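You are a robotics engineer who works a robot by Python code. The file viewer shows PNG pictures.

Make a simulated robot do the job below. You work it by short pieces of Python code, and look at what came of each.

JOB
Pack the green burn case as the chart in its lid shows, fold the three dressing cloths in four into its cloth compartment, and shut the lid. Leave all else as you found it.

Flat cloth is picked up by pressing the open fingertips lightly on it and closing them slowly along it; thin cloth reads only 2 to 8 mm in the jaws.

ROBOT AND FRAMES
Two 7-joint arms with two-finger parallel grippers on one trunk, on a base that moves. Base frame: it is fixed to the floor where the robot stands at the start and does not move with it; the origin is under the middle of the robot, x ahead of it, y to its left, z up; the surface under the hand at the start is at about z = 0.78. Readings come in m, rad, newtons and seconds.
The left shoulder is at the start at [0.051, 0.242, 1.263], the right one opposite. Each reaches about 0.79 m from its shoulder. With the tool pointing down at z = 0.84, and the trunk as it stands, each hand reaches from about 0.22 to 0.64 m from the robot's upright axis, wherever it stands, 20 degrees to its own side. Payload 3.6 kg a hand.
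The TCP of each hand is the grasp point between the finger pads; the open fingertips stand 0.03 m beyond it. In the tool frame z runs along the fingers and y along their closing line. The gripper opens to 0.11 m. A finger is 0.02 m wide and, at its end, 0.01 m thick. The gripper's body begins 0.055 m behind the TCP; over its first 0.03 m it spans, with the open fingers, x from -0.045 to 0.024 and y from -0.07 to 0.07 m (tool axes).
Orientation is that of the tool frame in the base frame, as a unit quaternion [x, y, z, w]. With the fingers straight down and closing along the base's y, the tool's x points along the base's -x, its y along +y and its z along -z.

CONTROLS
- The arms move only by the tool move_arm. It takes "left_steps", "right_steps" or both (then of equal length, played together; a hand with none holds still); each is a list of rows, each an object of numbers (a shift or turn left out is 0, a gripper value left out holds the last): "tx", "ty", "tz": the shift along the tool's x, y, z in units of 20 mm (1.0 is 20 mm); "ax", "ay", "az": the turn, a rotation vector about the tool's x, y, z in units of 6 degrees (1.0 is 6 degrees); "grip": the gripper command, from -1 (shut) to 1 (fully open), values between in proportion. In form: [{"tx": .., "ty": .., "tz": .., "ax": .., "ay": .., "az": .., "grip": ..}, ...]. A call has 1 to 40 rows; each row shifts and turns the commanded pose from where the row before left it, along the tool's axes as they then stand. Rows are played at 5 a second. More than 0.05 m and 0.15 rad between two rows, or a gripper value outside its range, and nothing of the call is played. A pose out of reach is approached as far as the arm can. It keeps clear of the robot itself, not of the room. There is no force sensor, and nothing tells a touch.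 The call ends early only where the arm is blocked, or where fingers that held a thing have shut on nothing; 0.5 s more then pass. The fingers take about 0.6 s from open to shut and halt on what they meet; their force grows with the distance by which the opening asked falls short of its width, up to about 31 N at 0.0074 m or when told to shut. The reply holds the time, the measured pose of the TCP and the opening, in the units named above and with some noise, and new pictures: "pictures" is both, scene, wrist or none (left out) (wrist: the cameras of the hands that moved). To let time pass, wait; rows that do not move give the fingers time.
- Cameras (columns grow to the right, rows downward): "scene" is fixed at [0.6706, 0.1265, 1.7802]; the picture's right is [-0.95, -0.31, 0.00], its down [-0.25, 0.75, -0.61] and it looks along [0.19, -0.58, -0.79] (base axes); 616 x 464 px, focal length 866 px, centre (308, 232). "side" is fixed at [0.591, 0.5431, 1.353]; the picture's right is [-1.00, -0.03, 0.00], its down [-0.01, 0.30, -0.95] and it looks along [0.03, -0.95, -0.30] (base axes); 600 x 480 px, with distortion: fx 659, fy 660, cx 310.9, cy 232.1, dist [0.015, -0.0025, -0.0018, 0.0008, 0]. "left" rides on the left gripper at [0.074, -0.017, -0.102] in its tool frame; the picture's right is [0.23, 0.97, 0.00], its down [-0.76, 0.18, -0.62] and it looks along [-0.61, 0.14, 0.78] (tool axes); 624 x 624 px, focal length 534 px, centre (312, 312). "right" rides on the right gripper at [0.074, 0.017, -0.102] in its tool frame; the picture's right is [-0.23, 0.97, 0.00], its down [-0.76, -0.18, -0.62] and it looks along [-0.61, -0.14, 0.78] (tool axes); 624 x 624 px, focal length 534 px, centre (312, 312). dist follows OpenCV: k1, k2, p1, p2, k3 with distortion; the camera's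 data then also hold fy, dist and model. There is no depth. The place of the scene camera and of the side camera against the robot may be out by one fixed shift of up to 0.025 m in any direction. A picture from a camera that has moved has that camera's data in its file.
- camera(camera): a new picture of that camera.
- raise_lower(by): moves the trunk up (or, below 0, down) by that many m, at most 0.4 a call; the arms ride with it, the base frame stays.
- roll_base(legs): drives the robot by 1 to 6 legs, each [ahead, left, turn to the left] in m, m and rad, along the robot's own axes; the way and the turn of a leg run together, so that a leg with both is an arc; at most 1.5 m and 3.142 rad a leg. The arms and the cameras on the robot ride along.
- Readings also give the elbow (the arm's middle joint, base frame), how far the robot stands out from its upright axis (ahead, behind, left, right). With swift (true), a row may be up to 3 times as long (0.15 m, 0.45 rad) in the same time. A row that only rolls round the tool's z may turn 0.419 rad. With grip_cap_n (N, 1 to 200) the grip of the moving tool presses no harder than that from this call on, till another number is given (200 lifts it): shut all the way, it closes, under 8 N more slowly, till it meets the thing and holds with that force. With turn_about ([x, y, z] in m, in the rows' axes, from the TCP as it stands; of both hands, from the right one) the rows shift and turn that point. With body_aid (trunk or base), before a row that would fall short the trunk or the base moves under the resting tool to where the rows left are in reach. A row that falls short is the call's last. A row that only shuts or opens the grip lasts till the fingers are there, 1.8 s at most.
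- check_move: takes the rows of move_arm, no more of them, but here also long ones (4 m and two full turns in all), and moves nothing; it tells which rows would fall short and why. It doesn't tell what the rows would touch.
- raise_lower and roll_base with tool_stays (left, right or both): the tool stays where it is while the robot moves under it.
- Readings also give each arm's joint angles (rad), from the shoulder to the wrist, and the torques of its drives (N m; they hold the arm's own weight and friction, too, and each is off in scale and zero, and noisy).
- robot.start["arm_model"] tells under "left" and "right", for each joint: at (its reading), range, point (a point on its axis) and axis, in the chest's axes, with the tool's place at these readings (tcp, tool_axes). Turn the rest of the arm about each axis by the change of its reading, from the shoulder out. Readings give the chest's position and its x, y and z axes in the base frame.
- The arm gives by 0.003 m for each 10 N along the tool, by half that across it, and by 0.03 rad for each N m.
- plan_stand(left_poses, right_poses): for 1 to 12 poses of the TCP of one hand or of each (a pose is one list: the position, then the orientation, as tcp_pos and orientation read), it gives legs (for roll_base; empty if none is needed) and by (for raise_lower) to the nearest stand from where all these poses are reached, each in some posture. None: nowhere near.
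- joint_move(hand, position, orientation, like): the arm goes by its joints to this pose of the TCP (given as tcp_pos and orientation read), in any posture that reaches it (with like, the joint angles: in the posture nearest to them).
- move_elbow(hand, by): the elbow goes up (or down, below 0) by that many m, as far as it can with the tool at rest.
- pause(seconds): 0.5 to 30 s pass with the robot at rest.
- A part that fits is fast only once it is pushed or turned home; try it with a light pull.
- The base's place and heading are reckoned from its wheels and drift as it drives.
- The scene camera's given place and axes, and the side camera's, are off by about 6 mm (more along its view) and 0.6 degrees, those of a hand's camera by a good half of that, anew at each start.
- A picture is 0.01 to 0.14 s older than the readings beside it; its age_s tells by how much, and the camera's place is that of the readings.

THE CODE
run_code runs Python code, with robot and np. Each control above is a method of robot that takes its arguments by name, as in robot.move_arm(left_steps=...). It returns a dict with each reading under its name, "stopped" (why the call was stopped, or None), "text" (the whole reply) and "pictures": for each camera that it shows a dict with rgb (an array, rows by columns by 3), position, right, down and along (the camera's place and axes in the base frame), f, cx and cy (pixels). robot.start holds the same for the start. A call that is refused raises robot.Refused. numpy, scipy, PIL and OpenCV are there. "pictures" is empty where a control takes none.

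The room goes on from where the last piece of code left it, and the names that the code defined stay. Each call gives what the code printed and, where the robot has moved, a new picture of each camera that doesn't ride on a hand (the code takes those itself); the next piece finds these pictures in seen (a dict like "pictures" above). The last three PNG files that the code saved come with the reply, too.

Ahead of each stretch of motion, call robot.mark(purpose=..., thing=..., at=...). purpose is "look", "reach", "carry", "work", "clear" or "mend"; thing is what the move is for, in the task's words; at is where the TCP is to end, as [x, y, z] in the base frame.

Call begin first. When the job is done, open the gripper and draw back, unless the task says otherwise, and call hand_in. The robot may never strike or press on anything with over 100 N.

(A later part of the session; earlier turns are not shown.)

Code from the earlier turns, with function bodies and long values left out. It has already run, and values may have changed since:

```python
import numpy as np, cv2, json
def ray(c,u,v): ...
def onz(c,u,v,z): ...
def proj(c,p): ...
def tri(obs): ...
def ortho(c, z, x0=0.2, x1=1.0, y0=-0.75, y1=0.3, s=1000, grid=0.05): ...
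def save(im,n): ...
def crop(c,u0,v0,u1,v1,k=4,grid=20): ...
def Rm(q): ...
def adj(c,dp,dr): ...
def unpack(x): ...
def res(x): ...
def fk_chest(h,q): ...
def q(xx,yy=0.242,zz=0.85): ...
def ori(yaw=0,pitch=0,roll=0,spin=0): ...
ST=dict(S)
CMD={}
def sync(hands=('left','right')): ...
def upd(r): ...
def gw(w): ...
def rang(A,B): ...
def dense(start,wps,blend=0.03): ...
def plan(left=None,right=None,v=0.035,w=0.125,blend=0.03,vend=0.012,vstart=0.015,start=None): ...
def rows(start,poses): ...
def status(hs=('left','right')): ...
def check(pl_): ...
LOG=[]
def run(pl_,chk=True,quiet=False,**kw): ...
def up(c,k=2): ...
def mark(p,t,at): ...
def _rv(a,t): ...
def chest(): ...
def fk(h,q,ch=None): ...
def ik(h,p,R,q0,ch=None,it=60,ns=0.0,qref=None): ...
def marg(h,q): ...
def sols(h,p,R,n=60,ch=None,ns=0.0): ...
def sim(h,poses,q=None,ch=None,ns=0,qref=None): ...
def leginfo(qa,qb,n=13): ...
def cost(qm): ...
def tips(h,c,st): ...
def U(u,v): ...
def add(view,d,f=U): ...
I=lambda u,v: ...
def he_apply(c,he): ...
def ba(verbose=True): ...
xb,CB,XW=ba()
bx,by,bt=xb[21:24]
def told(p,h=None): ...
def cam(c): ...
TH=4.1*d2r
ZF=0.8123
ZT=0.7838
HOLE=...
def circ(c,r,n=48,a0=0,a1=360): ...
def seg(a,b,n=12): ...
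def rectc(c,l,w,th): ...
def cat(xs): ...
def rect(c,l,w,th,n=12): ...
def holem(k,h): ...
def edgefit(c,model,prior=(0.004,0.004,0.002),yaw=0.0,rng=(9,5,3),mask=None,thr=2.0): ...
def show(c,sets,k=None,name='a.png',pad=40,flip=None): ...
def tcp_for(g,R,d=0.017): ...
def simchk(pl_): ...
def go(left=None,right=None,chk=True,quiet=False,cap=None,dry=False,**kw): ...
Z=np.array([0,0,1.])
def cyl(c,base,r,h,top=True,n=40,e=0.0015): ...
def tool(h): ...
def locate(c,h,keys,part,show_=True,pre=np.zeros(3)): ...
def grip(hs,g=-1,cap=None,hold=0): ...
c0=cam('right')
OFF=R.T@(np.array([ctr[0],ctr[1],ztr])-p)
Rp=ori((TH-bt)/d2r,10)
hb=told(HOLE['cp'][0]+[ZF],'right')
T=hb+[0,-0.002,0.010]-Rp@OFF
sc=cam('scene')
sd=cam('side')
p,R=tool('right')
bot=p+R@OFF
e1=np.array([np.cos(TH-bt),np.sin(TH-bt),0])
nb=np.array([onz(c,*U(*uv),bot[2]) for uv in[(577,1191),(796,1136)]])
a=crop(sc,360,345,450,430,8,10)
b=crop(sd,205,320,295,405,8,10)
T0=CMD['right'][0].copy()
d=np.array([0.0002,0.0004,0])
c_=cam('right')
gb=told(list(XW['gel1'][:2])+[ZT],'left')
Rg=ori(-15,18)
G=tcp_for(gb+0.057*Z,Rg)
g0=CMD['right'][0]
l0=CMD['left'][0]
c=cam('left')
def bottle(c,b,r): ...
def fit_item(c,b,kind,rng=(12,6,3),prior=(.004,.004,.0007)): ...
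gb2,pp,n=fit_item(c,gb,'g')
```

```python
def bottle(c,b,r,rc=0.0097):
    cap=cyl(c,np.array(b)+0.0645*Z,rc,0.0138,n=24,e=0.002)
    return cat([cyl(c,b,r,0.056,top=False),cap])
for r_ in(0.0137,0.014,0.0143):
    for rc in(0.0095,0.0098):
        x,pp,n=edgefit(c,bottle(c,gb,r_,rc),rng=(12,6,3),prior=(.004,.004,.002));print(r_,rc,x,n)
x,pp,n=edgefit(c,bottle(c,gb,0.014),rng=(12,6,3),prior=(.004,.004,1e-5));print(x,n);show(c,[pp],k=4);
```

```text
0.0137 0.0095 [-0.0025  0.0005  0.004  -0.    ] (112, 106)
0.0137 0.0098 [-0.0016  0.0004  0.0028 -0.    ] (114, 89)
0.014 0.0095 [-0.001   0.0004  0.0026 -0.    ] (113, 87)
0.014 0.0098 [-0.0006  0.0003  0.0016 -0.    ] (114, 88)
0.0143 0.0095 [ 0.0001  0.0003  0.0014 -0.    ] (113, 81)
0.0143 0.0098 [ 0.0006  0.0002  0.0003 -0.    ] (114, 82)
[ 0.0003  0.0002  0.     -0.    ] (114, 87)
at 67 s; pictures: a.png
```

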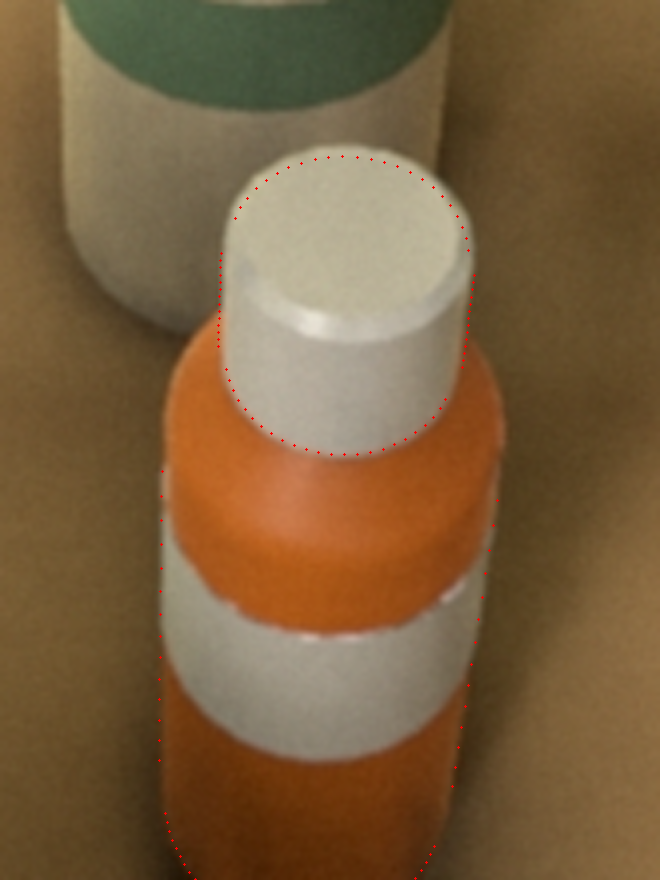

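```python
def bottle(c,b,r,rc=0.0095):
    cap=cyl(c,np.array(b)+0.0645*Z,rc,0.0152,n=24,e=0.002)
    return cat([cyl(c,b,r,0.056,top=False),cap])
def fit_item(c,b,kind,rng=(12,6,3),prior=(.004,.004,1e-5)):
    m=cyl(c,b,0.0223,0.067) if kind=='b' else bottle(c,b,{'g':0.0138,'e':0.0178}[kind])
    x,pp,n=edgefit(c,m,rng=rng,prior=prior);return np.array(b)+x[:3],pp,n
gb2,pp,n=fit_item(c,gb,'g');print(gb2-gb,n);assert np.linalg.norm(gb2-gb)<0.004
G=tcp_for(gb2+0.057*Z,Rg)
go(left=[(G,Rg,gw(0.044))],v=0.02,vend=0.008,quiet=True)
grip('left',cap=25,hold=1)
c0=cam('left');b3,pp,n=fit_item(c0,gb2,'g',rng=(8,4,3));print(b3-gb2,n);show(c0,[pp],k=3,name='b.png')
p,R=tool('left');OFF=R.T@(b3-p);print(OFF)
Rp=ori(-35,18);hb=told(HOLE['gelR'][0]+[ZF],'left');T=hb+[0,0,0.010]-Rp@OFF
mark('carry','burn gel',T-0.034*Z)
g0=CMD['left'][0].copy()
go(left=[(g0+0.10*Z,None),([T[0],T[1],g0[2]+0.09],Rp),(T,Rp)],blend=0.02,vstart=0.008)
c=cam('left');sc=cam('scene');sd=cam('side');save(up(c),'a.png')
```

```text
[-0.      0.0003  0.    ] (114, 108)
 sim left n 4 err 0.0001 elbow ymin 0.271 zmin 1.059 wrist ymin 0.055 margin [0.92 0.95 0.88 1.   0.88 1.28 1.83] q [ 1.96  0.55 -1.69  1.51  1.87 -1.5   1.17]
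grip [0.0266] t 69.2 None
[-0.0004 -0.0006 -0.    ] (143, 124)
[ 0.0176 -0.0006  0.0718]
 sim left n 15 err 0.0002 elbow ymin 0.007 zmin 1.064 wrist ymin -0.245 margin [0.83 0.08 0.89 0.78 0.76 1.18 1.77] q [ 2.   -0.31 -1.63  0.85  2.01 -1.57  1.04]
left tcp [0.6857, -0.2799, 0.8989] err [-0.3 -1.5 -0.4] rot 0.3 w 0.0266 elbow [0.4969, 0.0081, 1.074] q [2.0, -0.316, -1.628, 0.855, 2.011, -1.56, 1.045]
t 72.7 chest [0.1934, -0.1086, 1.046] [0.9535, -0.0017, -0.3014] base [0.0853, -0.108, -0.004] out [0.74, 0.33, 0.31, 0.48]
at 73 s; pictures: scene, side, b.png, a.png
```

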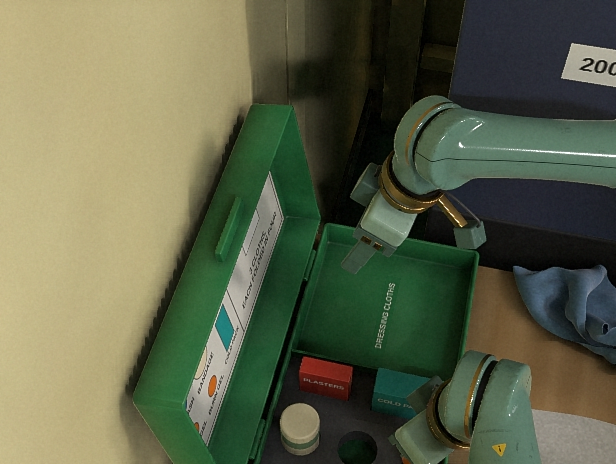

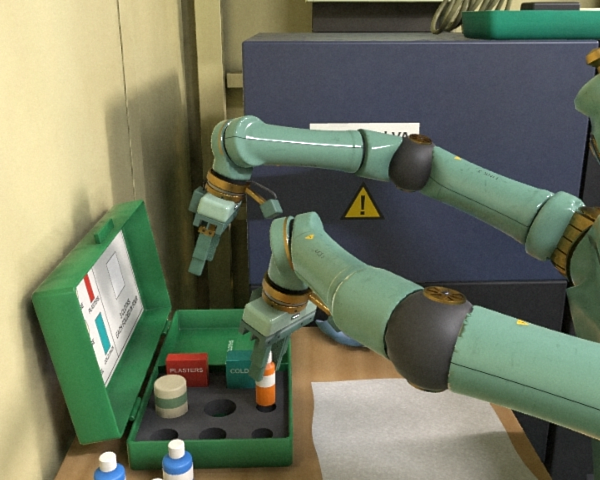

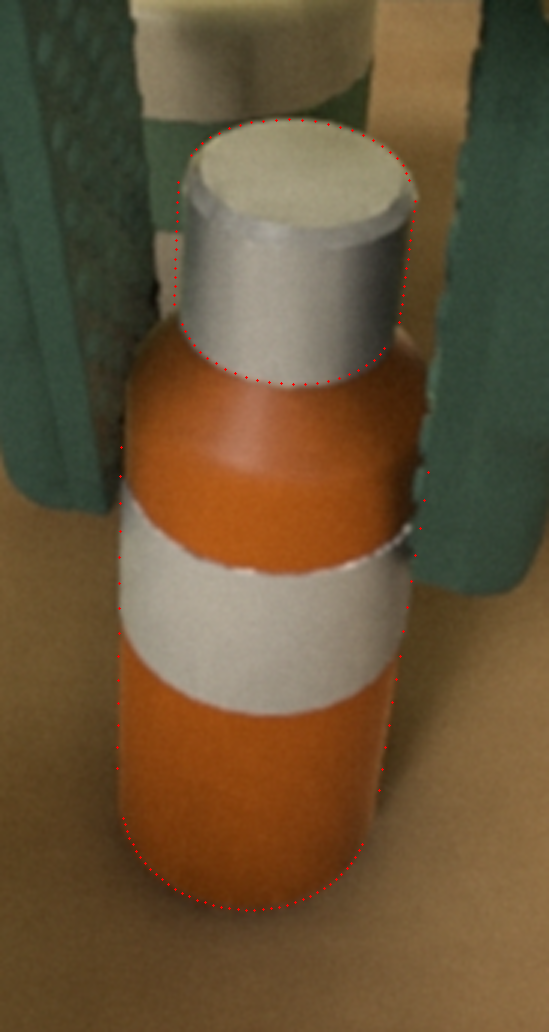

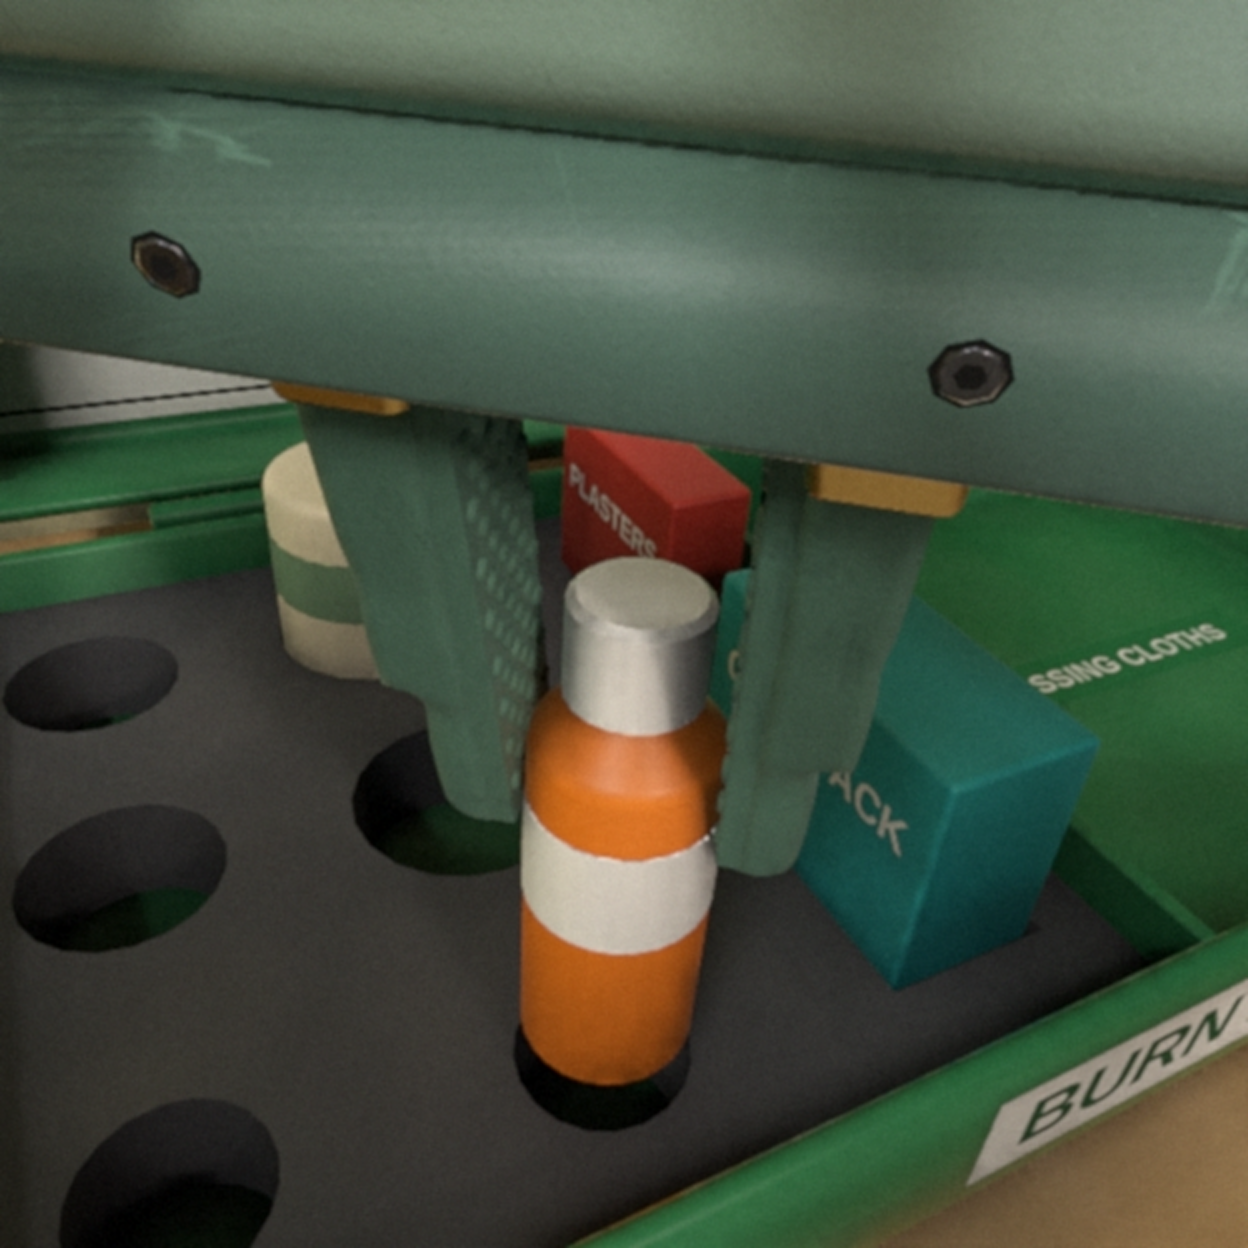

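```python
for k_ in HOLE:
    if np.isscalar(HOLE[k_][1]) and HOLE[k_][1] in(0.0185,0.0145,0.0233): HOLE[k_]=(HOLE[k_][0],HOLE[k_][1]+0.0003)
def align(h,key,kind,others,yaw):
    x,pp,n=locate(c,h,others,[(key,180+yaw-70,180+yaw+70)]);hb=told(HOLE[key][0]+[ZF],h)
    hc=hb+x[:3];x1,pp1,n1=edgefit(c,circ(hc,HOLE[key][1],40,180+yaw-75,180+yaw+75),prior=(.003,.003,1e-5),rng=(5,3),thr=1.0);hc=hc+x1[:3]
    p,R=tool(h);bot=p+R@OFF;b2,pp2,n2=fit_item(c,bot,kind,rng=(6,3));print('holes',x,n,x1,n1,'slip',b2-bot,n2)
    rel=b2-hc;print('hand: item-hole',rel)
    r={'g':0.0138,'e':0.0178,'b':0.0223}[kind];hw=told(HOLE[key][0]+[ZF])
    xs_,pps,ns_=edgefit(sd,cat([holem(k,None) for k in others if k in('b_mid','gelR')]+[circ(hw,HOLE[key][1],40,20,160)]),prior=(.003,1e-5,1e-5),rng=(3,2),thr=1.0)
    x3,pp3,n3=edgefit(sd,cyl(sd,hw+rel,r+0.0004,0.028,top=False),prior=(.004,1e-5,.004),rng=(4,2));print('side: item-hole',rel+x3[:3]-[0.0005,0,-0.0003],n3,'hole dx',xs_[0])
    a=show(c,[pp,pp2,circ([b2[0],b2[1],hc[2]],r)[0]],k=2,name=None);b=show(sd,[circ(hw+[0.0005,0,0],HOLE[key][1])[0],pp3],k=10,pad=14,name=None)
    H=max(a.shape[0],b.shape[0]);save(np.hstack([np.pad(i,((0,H-i.shape[0]),(0,0),(0,0))) for i in(a,b)]),'a.png')
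    return rel
rel=align('left','gelR','g',['ew_far','ew_mid','gelL'],-35)
```

```text
holes [ 0.0009 -0.0016 -0.0027  0.0017] (153, 153) [ 0.     -0.0002  0.     -0.    ] (40, 40) slip [-0.0007  0.0006 -0.    ] (143, 128)
hand: item-hole [-0.0018  0.0008  0.0124]
side: item-hole [0.0004 0.0008 0.0101] (68, 68) hole dx 0.00026246338799286673
at 73 s; pictures: a.png
```

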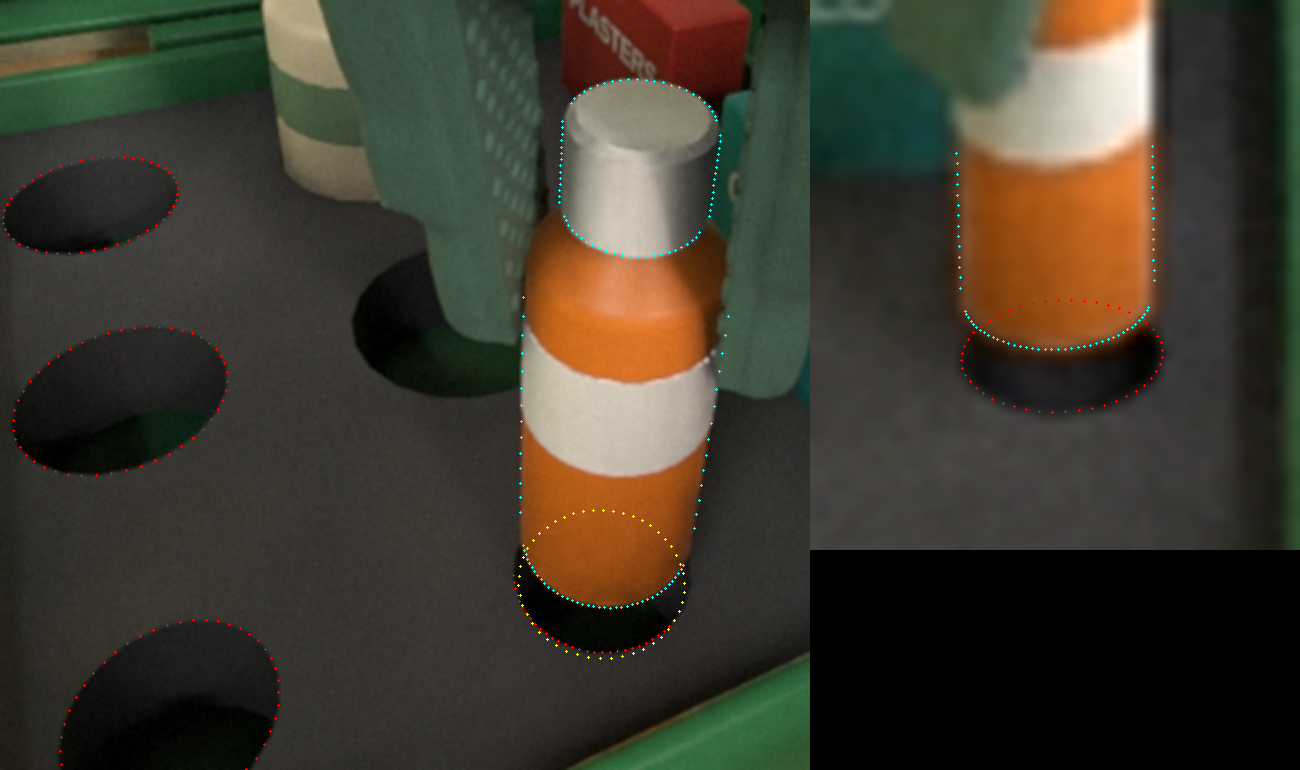

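```python
def insert(h,d,depth):
    T0=CMD[h][0].copy();d=np.array([d[0],d[1],0])
    go(**{h:[(T0+d-0.003*Z,None),(T0+d-0.016*Z,None),(T0+d-depth*Z,None)]},v=[0.005,0.005,0.008],vend=0.005,vstart=0.005,blend=0)
    c_=cam(h);print(ST[h+'_joint torques'],LOG[-2][h+'_joint torques'])
    save(np.hstack([up(c)[400:,300:950],up(c_)[400:,300:950]]),'b.png')
    dif=np.abs(c_['rgb'][215:330,290:325].astype(float).mean(2)-c['rgb'][215:330,290:325].astype(float).mean(2));print('dif',dif.mean())
    assert abs(ST[h+'_tcp_pos'][2]-CMD[h][0][2])<0.004
insert('left',[-0.0002,0.0004],0.034)
```

```text
sim left n 6 err 0.0001 elbow ymin 0.009 zmin 1.056 wrist ymin -0.244 margin [0.98 0.09 0.9  0.82 0.86 1.31 1.96] q [ 1.94 -0.31 -1.66  0.87  1.95 -1.5   1.03]
left tcp [0.6853, -0.2785, 0.8651] err [-0.5 -0.5 -0.2] rot 0.3 w 0.0266 elbow [0.5001, 0.0109, 1.0561] q [1.939, -0.307, -1.658, 0.878, 1.943, -1.501, 1.045]
t 74.5 chest [0.1934, -0.1086, 1.046] [0.9535, -0.0016, -0.3015] base [0.0853, -0.108, -0.004] out [0.74, 0.33, 0.31, 0.48]
[21.96, 3.14, 6.72, 0.75, -0.13, 0.0, 0.02] [21.32, 2.76, 6.54, -0.27, -0.02, -0.15, -0.12]
dif 6.547163561076604
at 74 s; pictures: scene, side, b.png
```

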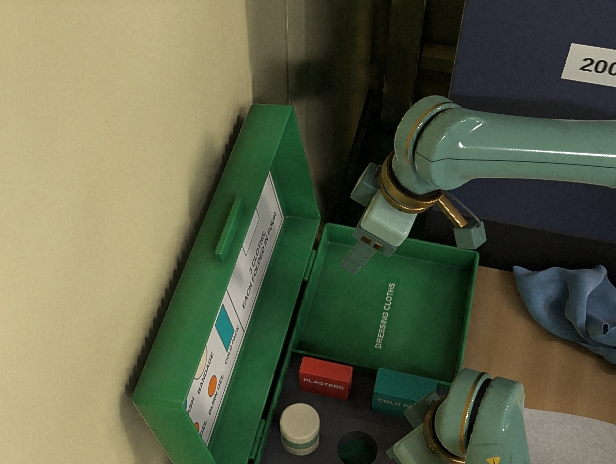

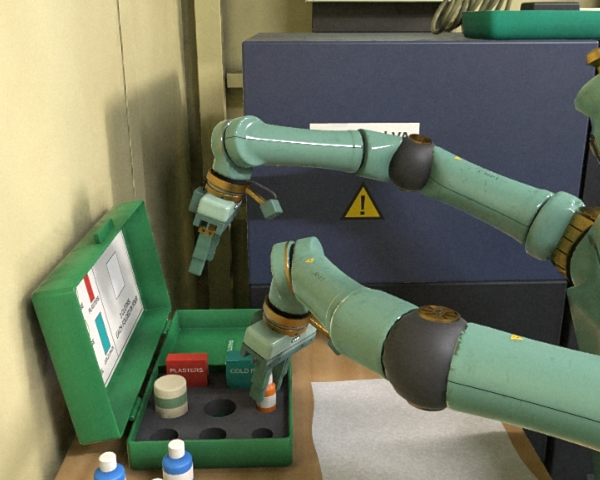

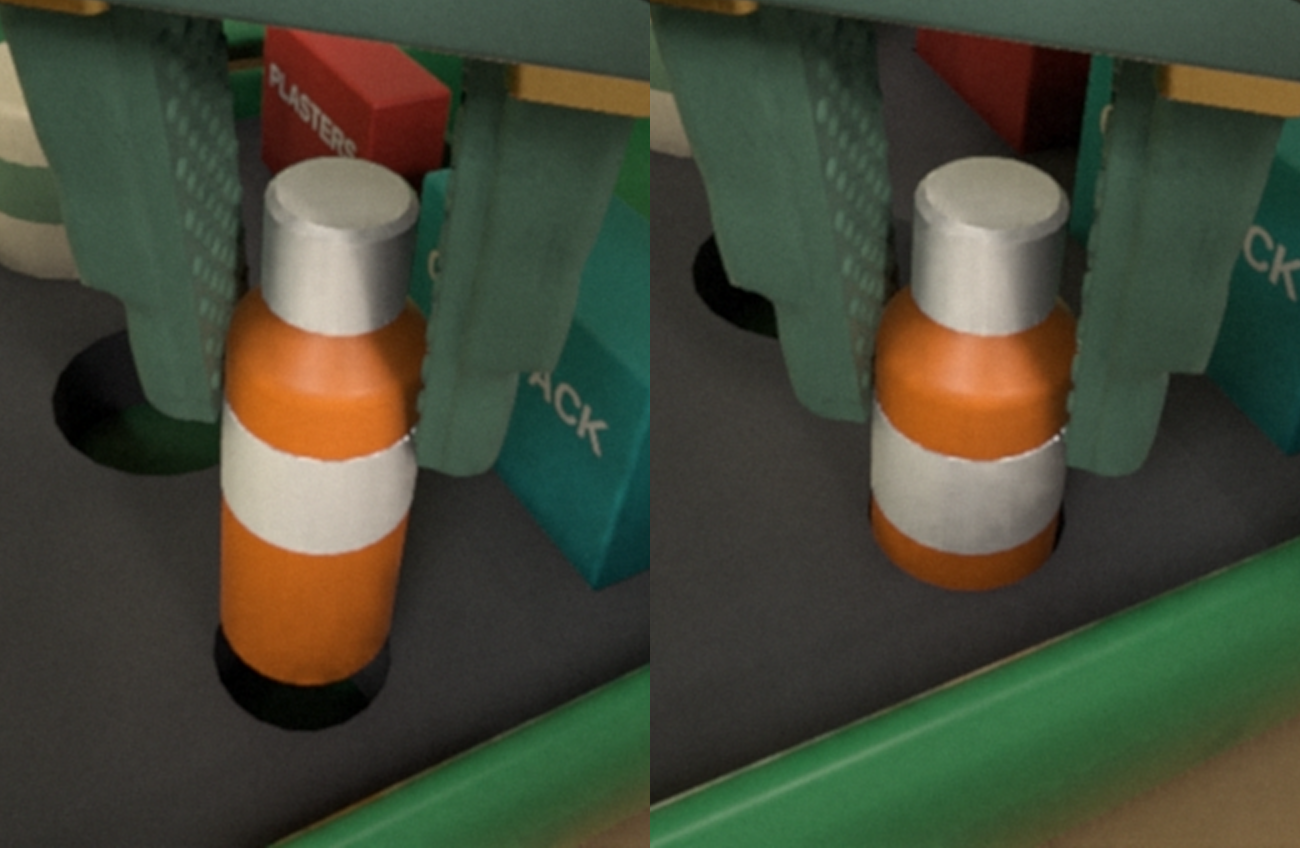

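```python
def reach_item(name,key,kind,Rg_,wrel,wopen,gh):
    global gb,Rg,G,c,GH
    mark('clear',name[0],CMD['left'][0]+0.06*Z);grip('left',gw(wrel))
    gb=told(list(XW[key][:2])+[ZT],'left');Rg=Rg_;GH=gh;G=tcp_for(gb+gh*Z,Rg);g0=CMD['left'][0].copy()
    mark('reach',name[1],G)
    go(left=[(g0+0.07*Z,None),([G[0],G[1],g0[2]+0.07],Rg,gw(wopen)),(G+0.05*Z,Rg)],blend=0.025)
    c=cam('left');b,pp,n=fit_item(c,gb,kind);print('fit',b-gb,n);show(c,[pp],k=3,pad=120);gb=b
def pick_carry(name,kind,key,Rp_,wpre,pre=(0,0,0)):
    global OFF,c,sc,sd,c0
    G=tcp_for(gb+GH*Z,Rg)
    go(left=[(G,Rg,gw(wpre))],v=0.02,vend=0.008,quiet=True)
    grip('left',cap=25,hold=1)
    c0=cam('left');b3,pp,n=fit_item(c0,gb,kind,rng=(8,4,3));print('in hand',b3-gb,n)
    p,R=tool('left');OFF=R.T@(b3-p);print(OFF)
    hb=told(HOLE[key][0]+[ZF],'left');T=hb+np.array(pre)+0.010*Z-Rp_@OFF
    mark('carry',name,T-0.034*Z);g0=CMD['left'][0].copy()
    go(left=[(g0+0.105*Z,None),([T[0],T[1],g0[2]+0.105],Rp_),(T,Rp_)],blend=0.018,vstart=0.008)
    c=cam('left');sc=cam('scene');sd=cam('side');save(up(c),'b.png')
# reach test for the placing pose first
hb=told(HOLE['b_mid'][0]+[ZF],'left')
for pt in(28,30,33):
    R_=ori(-33,pt);print(pt,[ik('left',tcp_for(hb+(dz+0.052)*Z,R_),R_,ST['left_joint angles'])[:2] for dz in(-0.024,0.075)])
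reach_item(('burn gel','bandage'),'b2','b',ori(-10,31),0.037,0.072,0.052)
```

```text
28 [(array([ 1.8761, -0.3315, -1.6451,  0.6747,  1.7605, -1.2767,  0.8467]), np.float64(1.5208673471465862e-05)), (array([ 2.048 , -0.3661, -1.5434,  0.5845,  1.9217, -1.4616,  0.8285]), np.float64(0.00010218742293822412))]
30 [(array([ 1.8791, -0.2947, -1.6621,  0.7547,  1.7153, -1.2347,  0.8929]), np.float64(6.602157994719095e-06)), (array([ 2.047 , -0.3188, -1.558 ,  0.6857,  1.8805, -1.4168,  0.8755]), np.float64(4.0393625079374625e-05))]
33 [(array([ 1.8844, -0.2488, -1.6886,  0.8563,  1.6445, -1.1727,  0.9587]), np.float64(0.00019451140772915114)), (array([ 2.0473, -0.2633, -1.5799,  0.8061,  1.8173, -1.3509,  0.9344]), np.float64(1.8862832240576536e-05))]
grip [0.0365] t 75.0 None
 sim left n 14 err 0.0 elbow ymin 0.008 zmin 1.063 wrist ymin -0.244 margin [0.9  0.09 0.91 0.81 0.81 1.24 1.81] q [ 1.98  0.5  -1.66  1.33  1.69 -1.34  1.12]
left tcp [0.8102, 0.0451, 0.9046] err [-0.5 -0.6  1. ] rot 0.4 w 0.0707 elbow [0.499, 0.256, 1.071] q [2.0, 0.499, -1.676, 1.346, 1.698, -1.344, 1.136]
t 78.3 chest [0.1942, -0.1083, 1.0447] [0.9529, -0.0017, -0.3031] base [0.0853, -0.108, -0.004] out [0.75, 0.33, 0.43, 0.48]
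fit [0.0017 0.0007 0.    ] (64, 46)
at 78 s; pictures: scene, side, a.png
```

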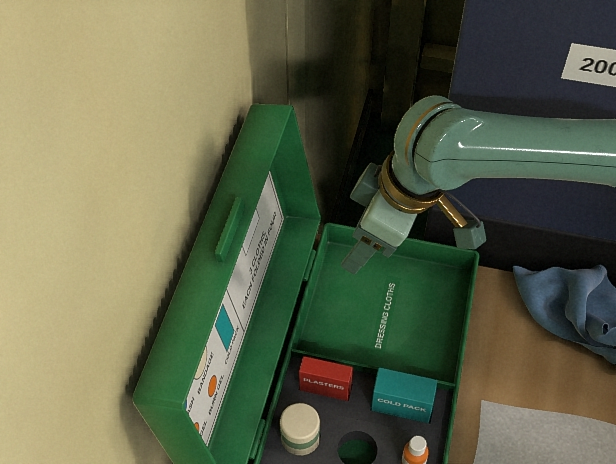

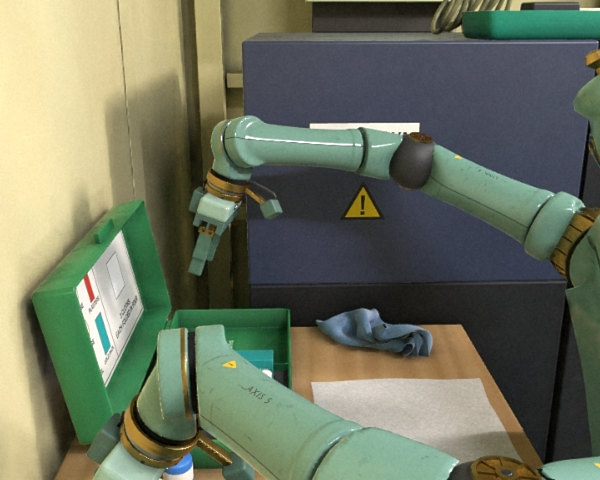

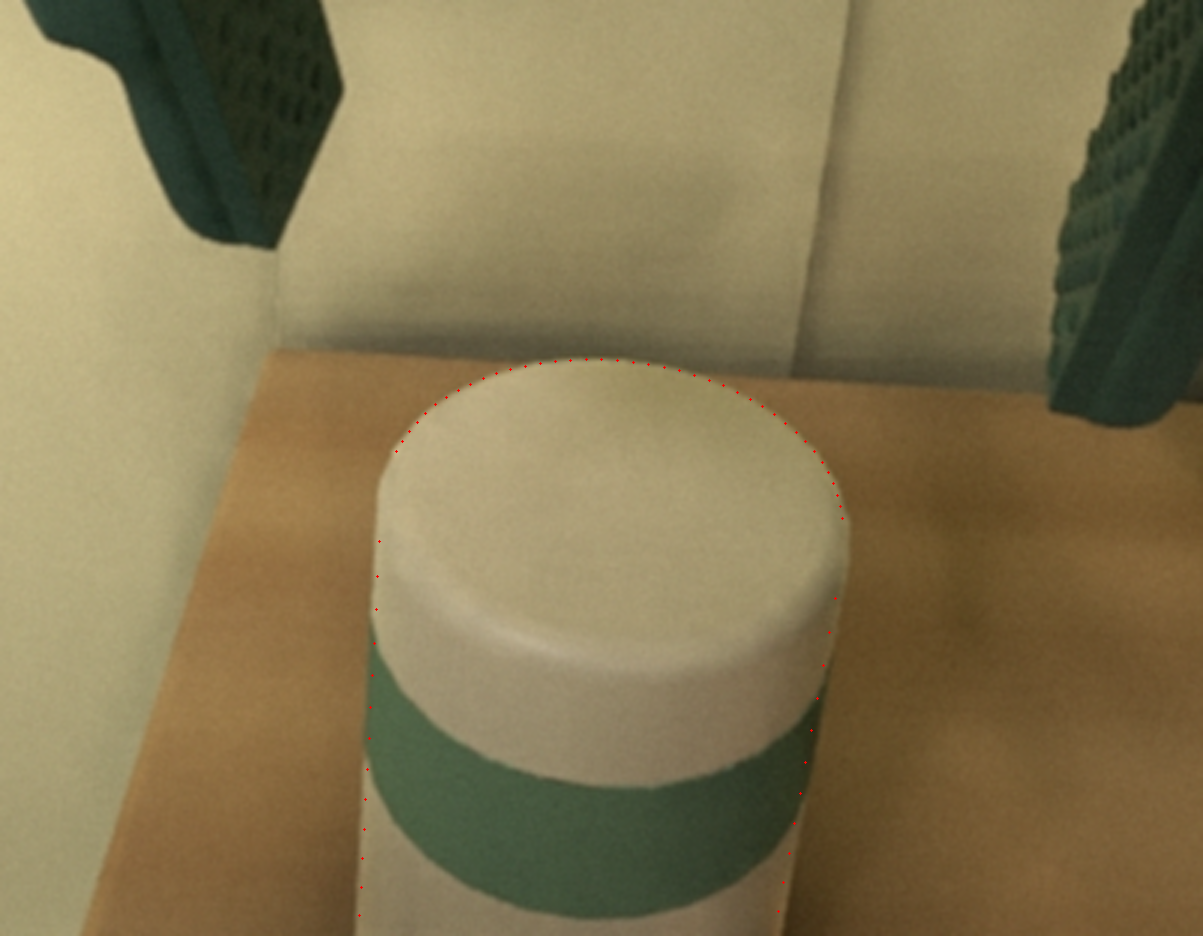

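```python
gb=gb-[0.001,0,0]
pick_carry('bandage','b','b_mid',ori(-33,31),0.062,pre=(0,-0.0005,0))
rel=align('left','b_mid','b',['ew_far','ew_mid'],-33)
```

```text
sim left n 4 err 0.0002 elbow ymin 0.257 zmin 1.044 wrist ymin 0.063 margin [0.99 0.9  0.87 1.17 1.19 1.55 1.88] q [ 1.91  0.5  -1.7   1.34  1.6  -1.24  1.12]
grip [0.0422] t 80.8 None
in hand [-0.0001 -0.0005  0.    ] (102, 57)
[0.0267 0.0002 0.062 ]
 sim left n 16 err 0.0001 elbow ymin 0.017 zmin 1.053 wrist ymin -0.219 margin [0.87 0.11 0.86 0.73 1.   1.44 1.86] q [ 1.95 -0.28 -1.64  0.79  1.76 -1.27  0.92]
left tcp [0.7499, -0.2724, 0.8926] err [0.  0.3 0.1] rot 0.4 w 0.0422 elbow [0.5051, 0.021, 1.0558] q [1.941, -0.272, -1.627, 0.808, 1.731, -1.286, 0.937]
t 85.0 chest [0.1938, -0.1088, 1.0452] [0.9532, -0.0016, -0.3024] base [0.0853, -0.108, -0.004] out [0.74, 0.33, 0.31, 0.48]
holes [ 0.0019 -0.0011 -0.0022  0.    ] (86, 86) [-0.0001 -0.0001  0.     -0.    ] (40, 40) slip [-0.0006 -0.0002  0.    ] (102, 65)
hand: item-hole [-0.002   0.0009  0.0124]
side: item-hole [-0.0008  0.0009  0.011 ] (68, 68) hole dx 0.0006132390170029914
at 85 s; pictures: scene, side, b.png, a.png
```

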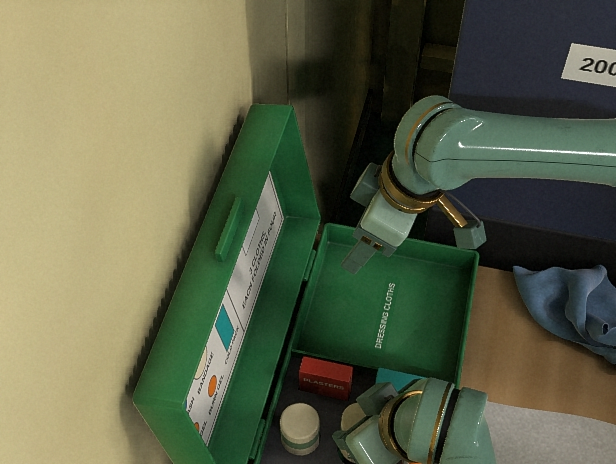

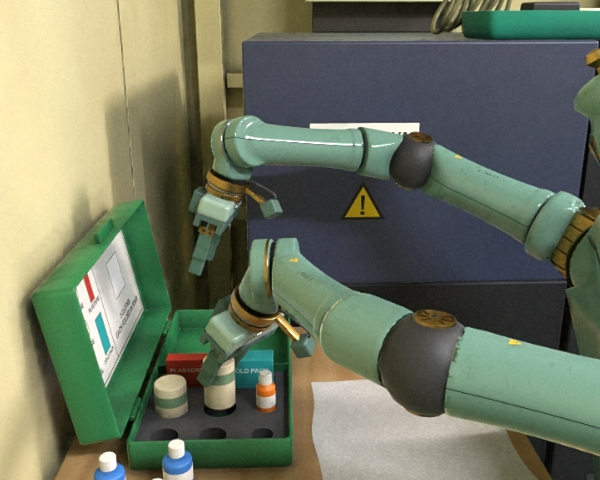

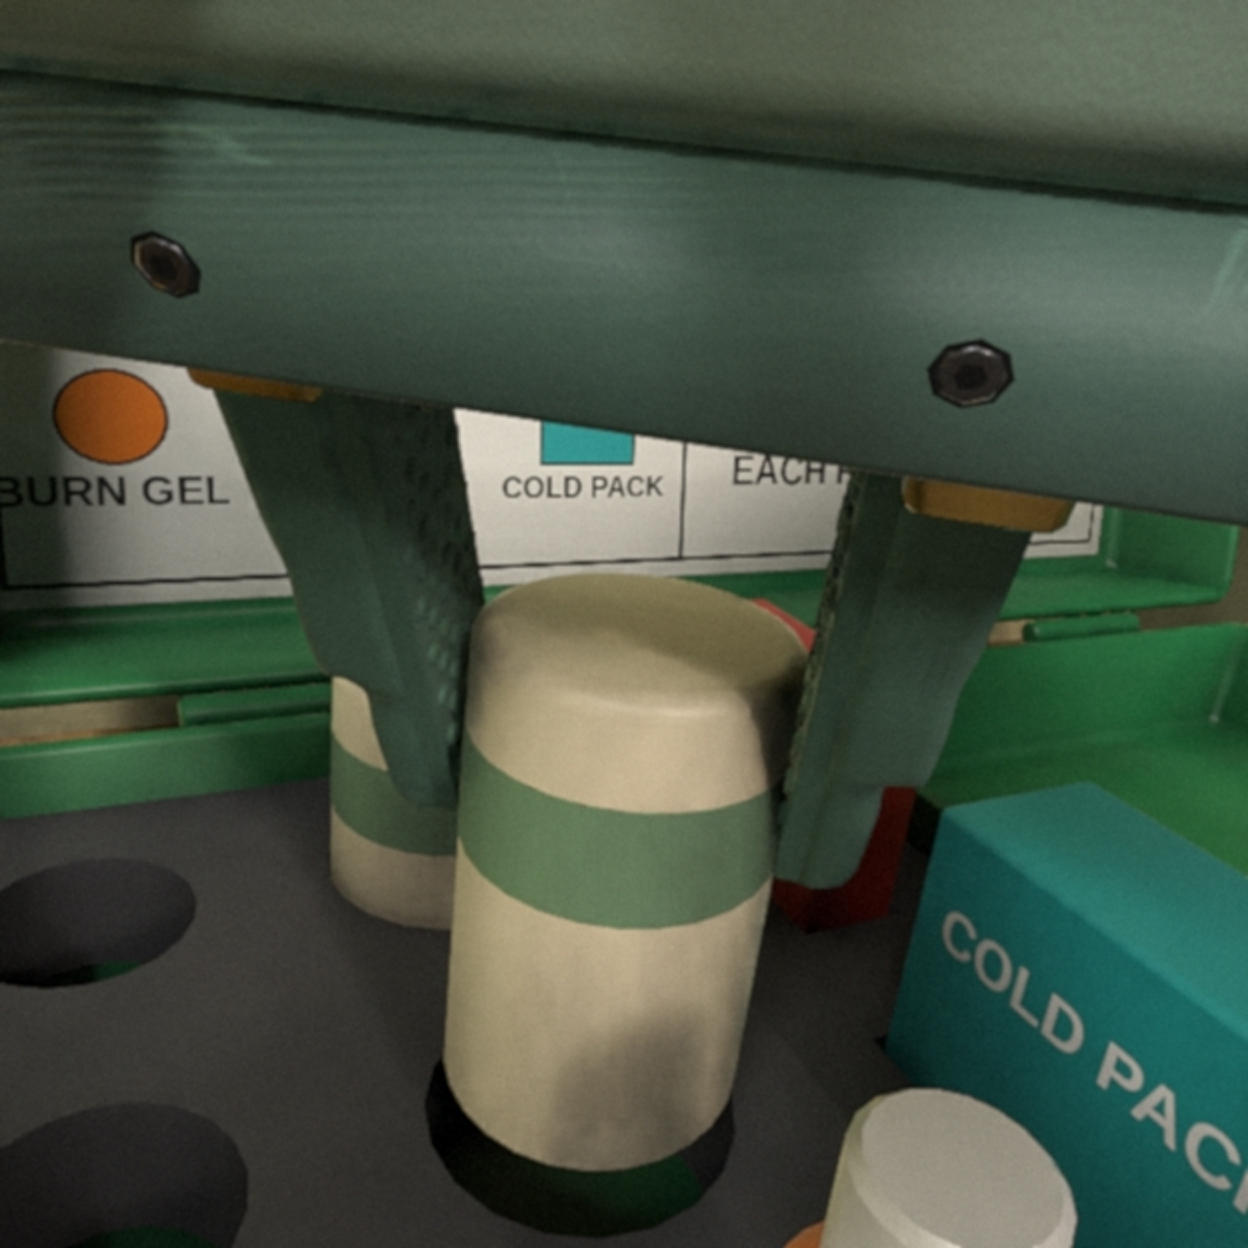

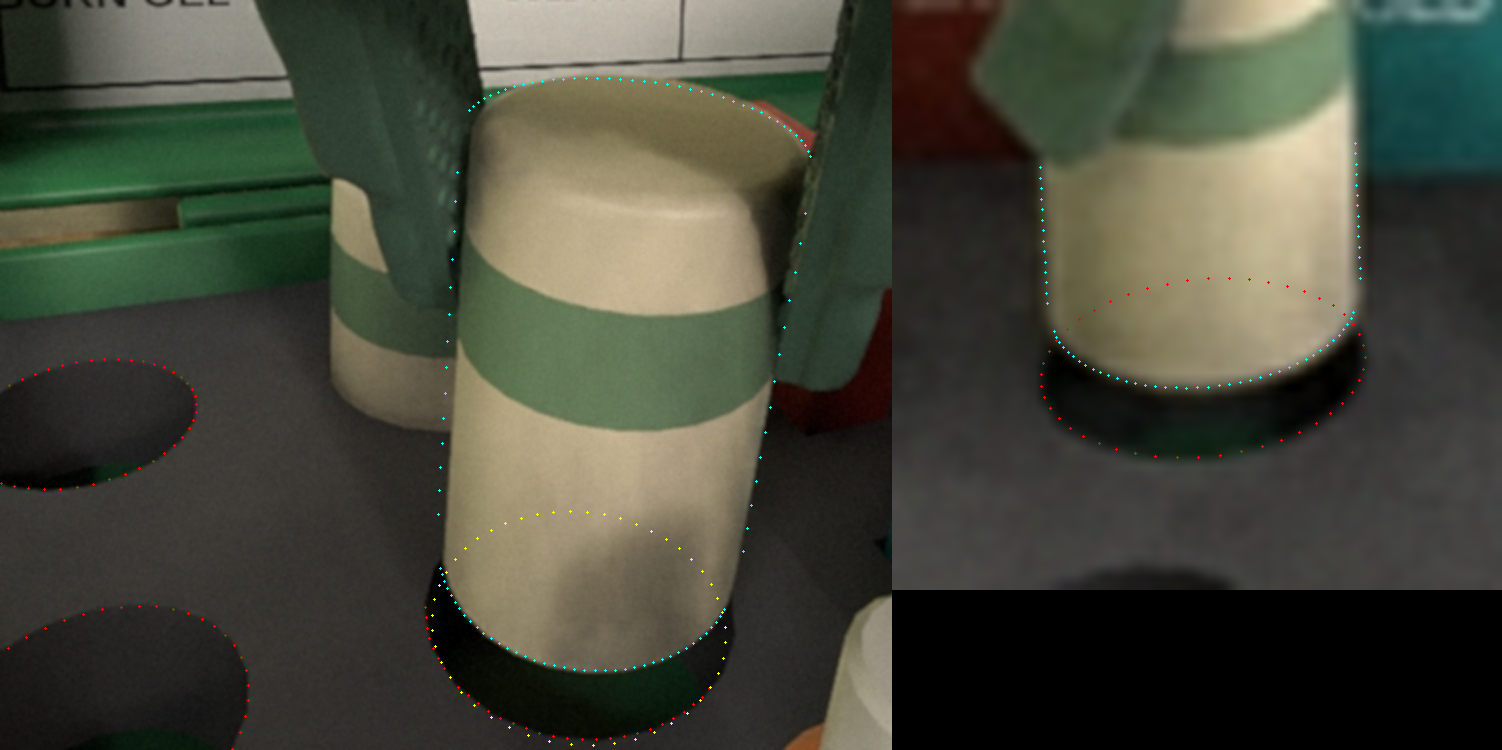

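```python
insert('left',[0.0008,-0.0002],0.035)
hb=told(HOLE['ew_far'][0]+[ZF],'left')
for pt in(33,36):
    R_=ori(-29,pt);print(pt,[ik('left',tcp_for(hb+(dz+0.058)*Z,R_),R_,ST['left_joint angles'])[:2] for dz in(-0.024,0.075)])
reach_item(('bandage','eye wash'),'ew1','e',ori(-15,35),0.054,0.058,0.058)
```

```text
sim left n 6 err 0.0001 elbow ymin 0.018 zmin 1.037 wrist ymin -0.22 margin [1.04 0.12 0.91 0.75 1.13 1.58 2.08] q [ 1.88 -0.28 -1.66  0.79  1.68 -1.22  0.91]
left tcp [0.7499, -0.2724, 0.8578] err [-0.8  0.5  0.3] rot 0.4 w 0.0422 elbow [0.5051, 0.0199, 1.0367] q [1.876, -0.274, -1.655, 0.806, 1.667, -1.227, 0.934]
t 86.5 chest [0.1938, -0.1087, 1.0452] [0.9532, -0.0016, -0.3024] base [0.0853, -0.108, -0.004] out [0.74, 0.33, 0.31, 0.48]
[22.6, 2.06, 6.24, 0.76, -0.15, 0.13, -0.08] [22.74, 3.04, 6.38, 0.92, -0.16, 0.09, -0.08]
dif 15.571345755693583
33 [(array([ 1.8614, -0.1694, -1.6135,  0.6974,  1.6807, -1.1727,  0.7555]), np.float64(2.9373654638046826e-05)), (array([ 2.0203, -0.2032, -1.5183,  0.6161,  1.828 , -1.3616,  0.7362]), np.float64(1.0630555986047278e-05))]
36 [(array([ 1.8632, -0.1195, -1.6418,  0.8028,  1.611 , -1.1081,  0.8223]), np.float64(1.70983830158023e-05)), (array([ 2.0167, -0.1393, -1.5422,  0.7503,  1.7658, -1.2954,  0.8022]), np.float64(9.260639449825446e-05))]
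grip [0.0543] t 87.1 None
 sim left n 9 err 0.0001 elbow ymin 0.018 zmin 1.043 wrist ymin -0.22 margin [0.92 0.12 0.85 0.75 1.09 1.51 1.62] q [ 2.03  0.18 -1.71  1.34  1.61 -1.33  1.38]
left tcp [0.774, -0.1155, 0.9091] err [-0.4 -0.1  0.1] rot 0.2 w 0.0574 elbow [0.5212, 0.1608, 1.0881] q [2.051, 0.182, -1.745, 1.339, 1.625, -1.306, 1.381]
t 89.5 chest [0.1939, -0.1087, 1.0449] [0.953, -0.0016, -0.3028] base [0.0853, -0.108, -0.004] out [0.74, 0.33, 0.34, 0.48]
fit [ 0.0011 -0.0006  0.    ] (92, 78)
at 90 s; pictures: scene, side, b.png, a.png
```

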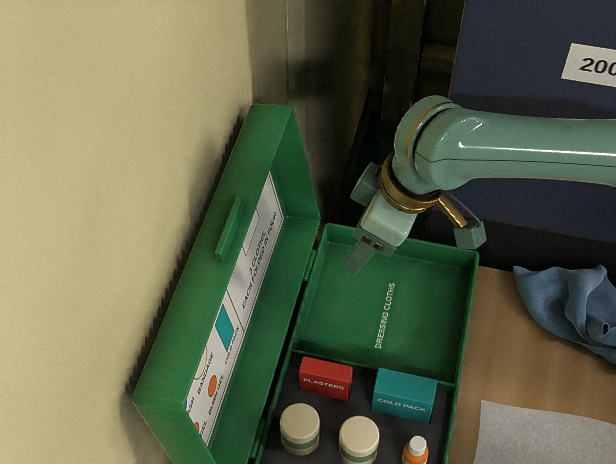

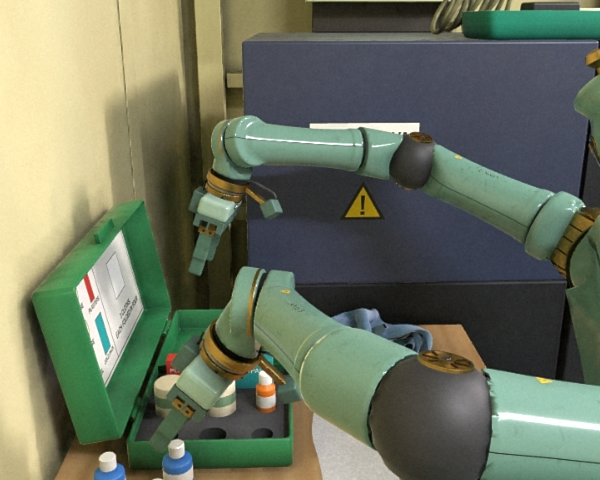

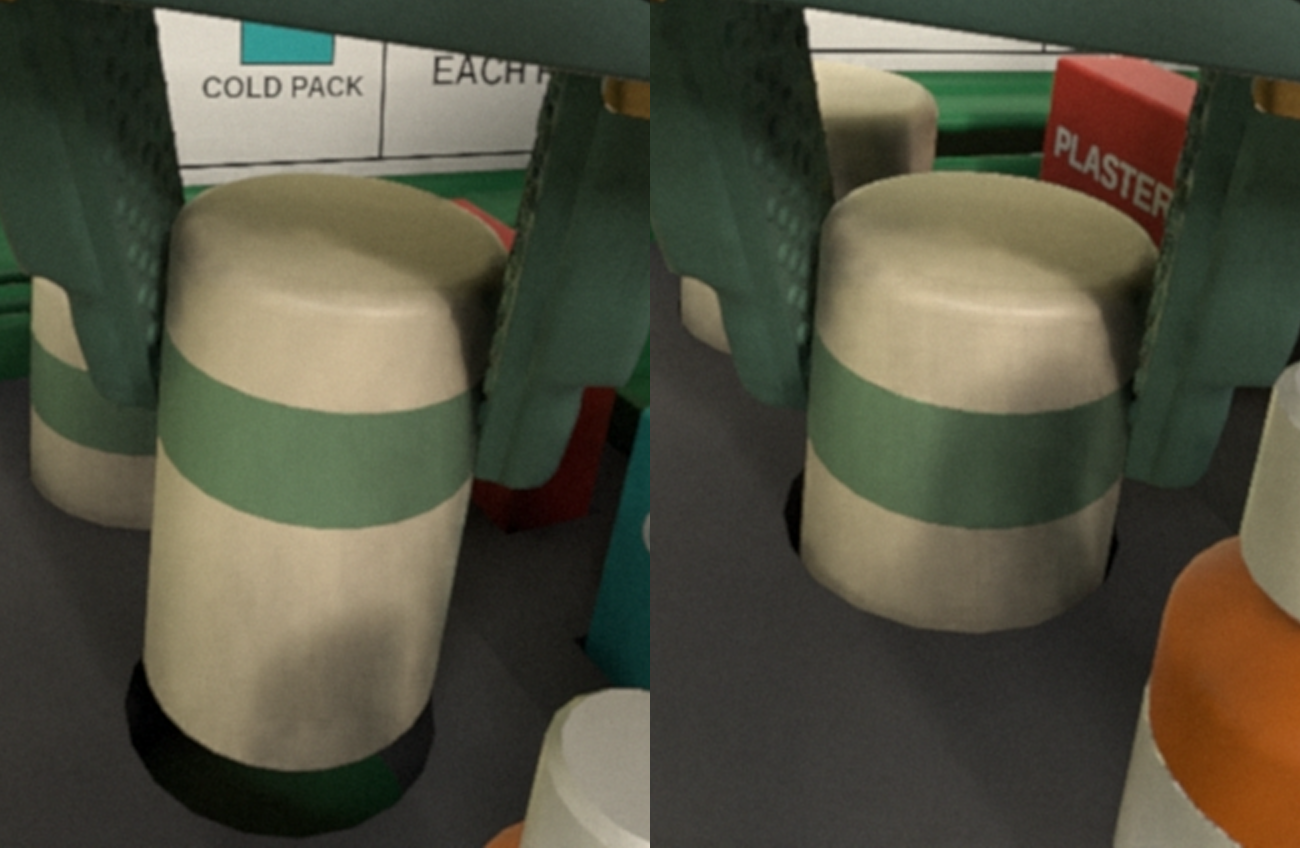

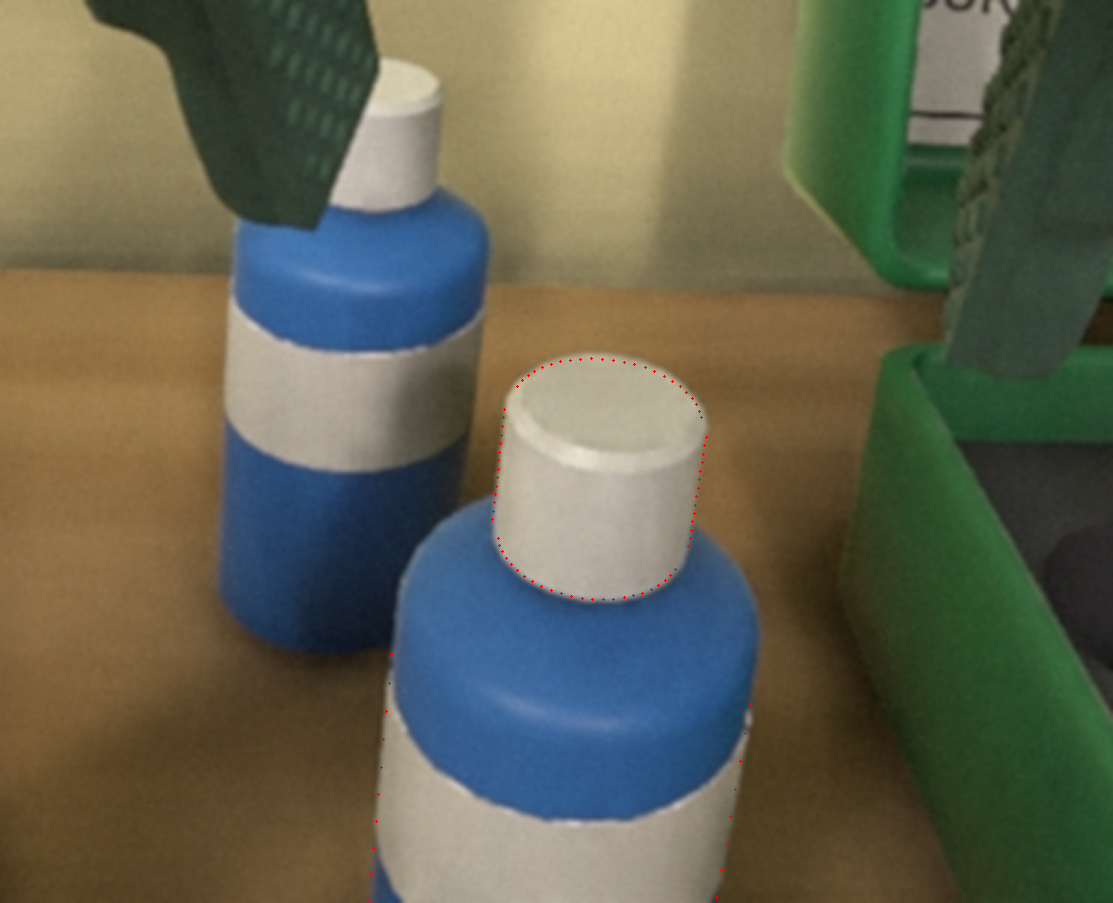

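```python
def pick_carry(name,kind,key,Rp_,wpre,pre=(0,0,0),lift=0.105):
    global OFF,c,sc,sd,c0
    G=tcp_for(gb+GH*Z,Rg)
    go(left=[(G,Rg,gw(wpre))],v=0.02,vend=0.008,quiet=True)
    grip('left',cap=25,hold=1)
    c0=cam('left');b3,pp,n=fit_item(c0,gb,kind,rng=(8,4,3));print('in hand',b3-gb,n)
    p,R=tool('left');OFF=R.T@(b3-p);print(OFF)
    hb=told(HOLE[key][0]+[ZF],'left');T=hb+np.array(pre)+0.010*Z-Rp_@OFF
    mark('carry',name,T-0.034*Z);g0=CMD['left'][0].copy()
    go(left=[(g0+lift*Z,None),([T[0],T[1],g0[2]+lift],Rp_),(T,Rp_)],blend=0.015,vstart=0.008)
    c=cam('left');sc=cam('scene');sd=cam('side');save(up(c),'b.png')
gb=gb-[0.0005,0,0]
pick_carry('eye wash','e','ew_far',ori(-29,35),0.05,pre=(0.0007,-0.0005,0),lift=0.065)
```

```text
sim left n 4 err 0.0001 elbow ymin 0.158 zmin 1.06 wrist ymin -0.088 margin [0.94 0.57 0.78 1.18 1.27 1.58 1.6 ] q [ 1.97  0.17 -1.79  1.33  1.51 -1.23  1.41]
grip [0.0346] t 91.6 None
in hand [ 0. -0. -0.] (144, 107)
[ 0.0329 -0.0002  0.0645]
 sim left n 7 err 0.0002 elbow ymin 0.061 zmin 1.052 wrist ymin -0.147 margin [0.91 0.26 0.8  0.73 1.14 1.54 1.6 ] q [ 1.92 -0.14 -1.61  0.77  1.7  -1.19  0.8 ]
left tcp [0.8136, -0.2001, 0.8971] err [-0.3 -0.3 -0.2] rot 0.2 w 0.0346 elbow [0.517, 0.061, 1.0519] q [1.918, -0.136, -1.606, 0.77, 1.689, -1.196, 0.803]
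t 93.5 chest [0.1937, -0.1087, 1.0456] [0.9533, -0.0016, -0.302] base [0.0853, -0.108, -0.004] out [0.76, 0.33, 0.3, 0.48]
at 93 s; pictures: scene, side, b.png
```

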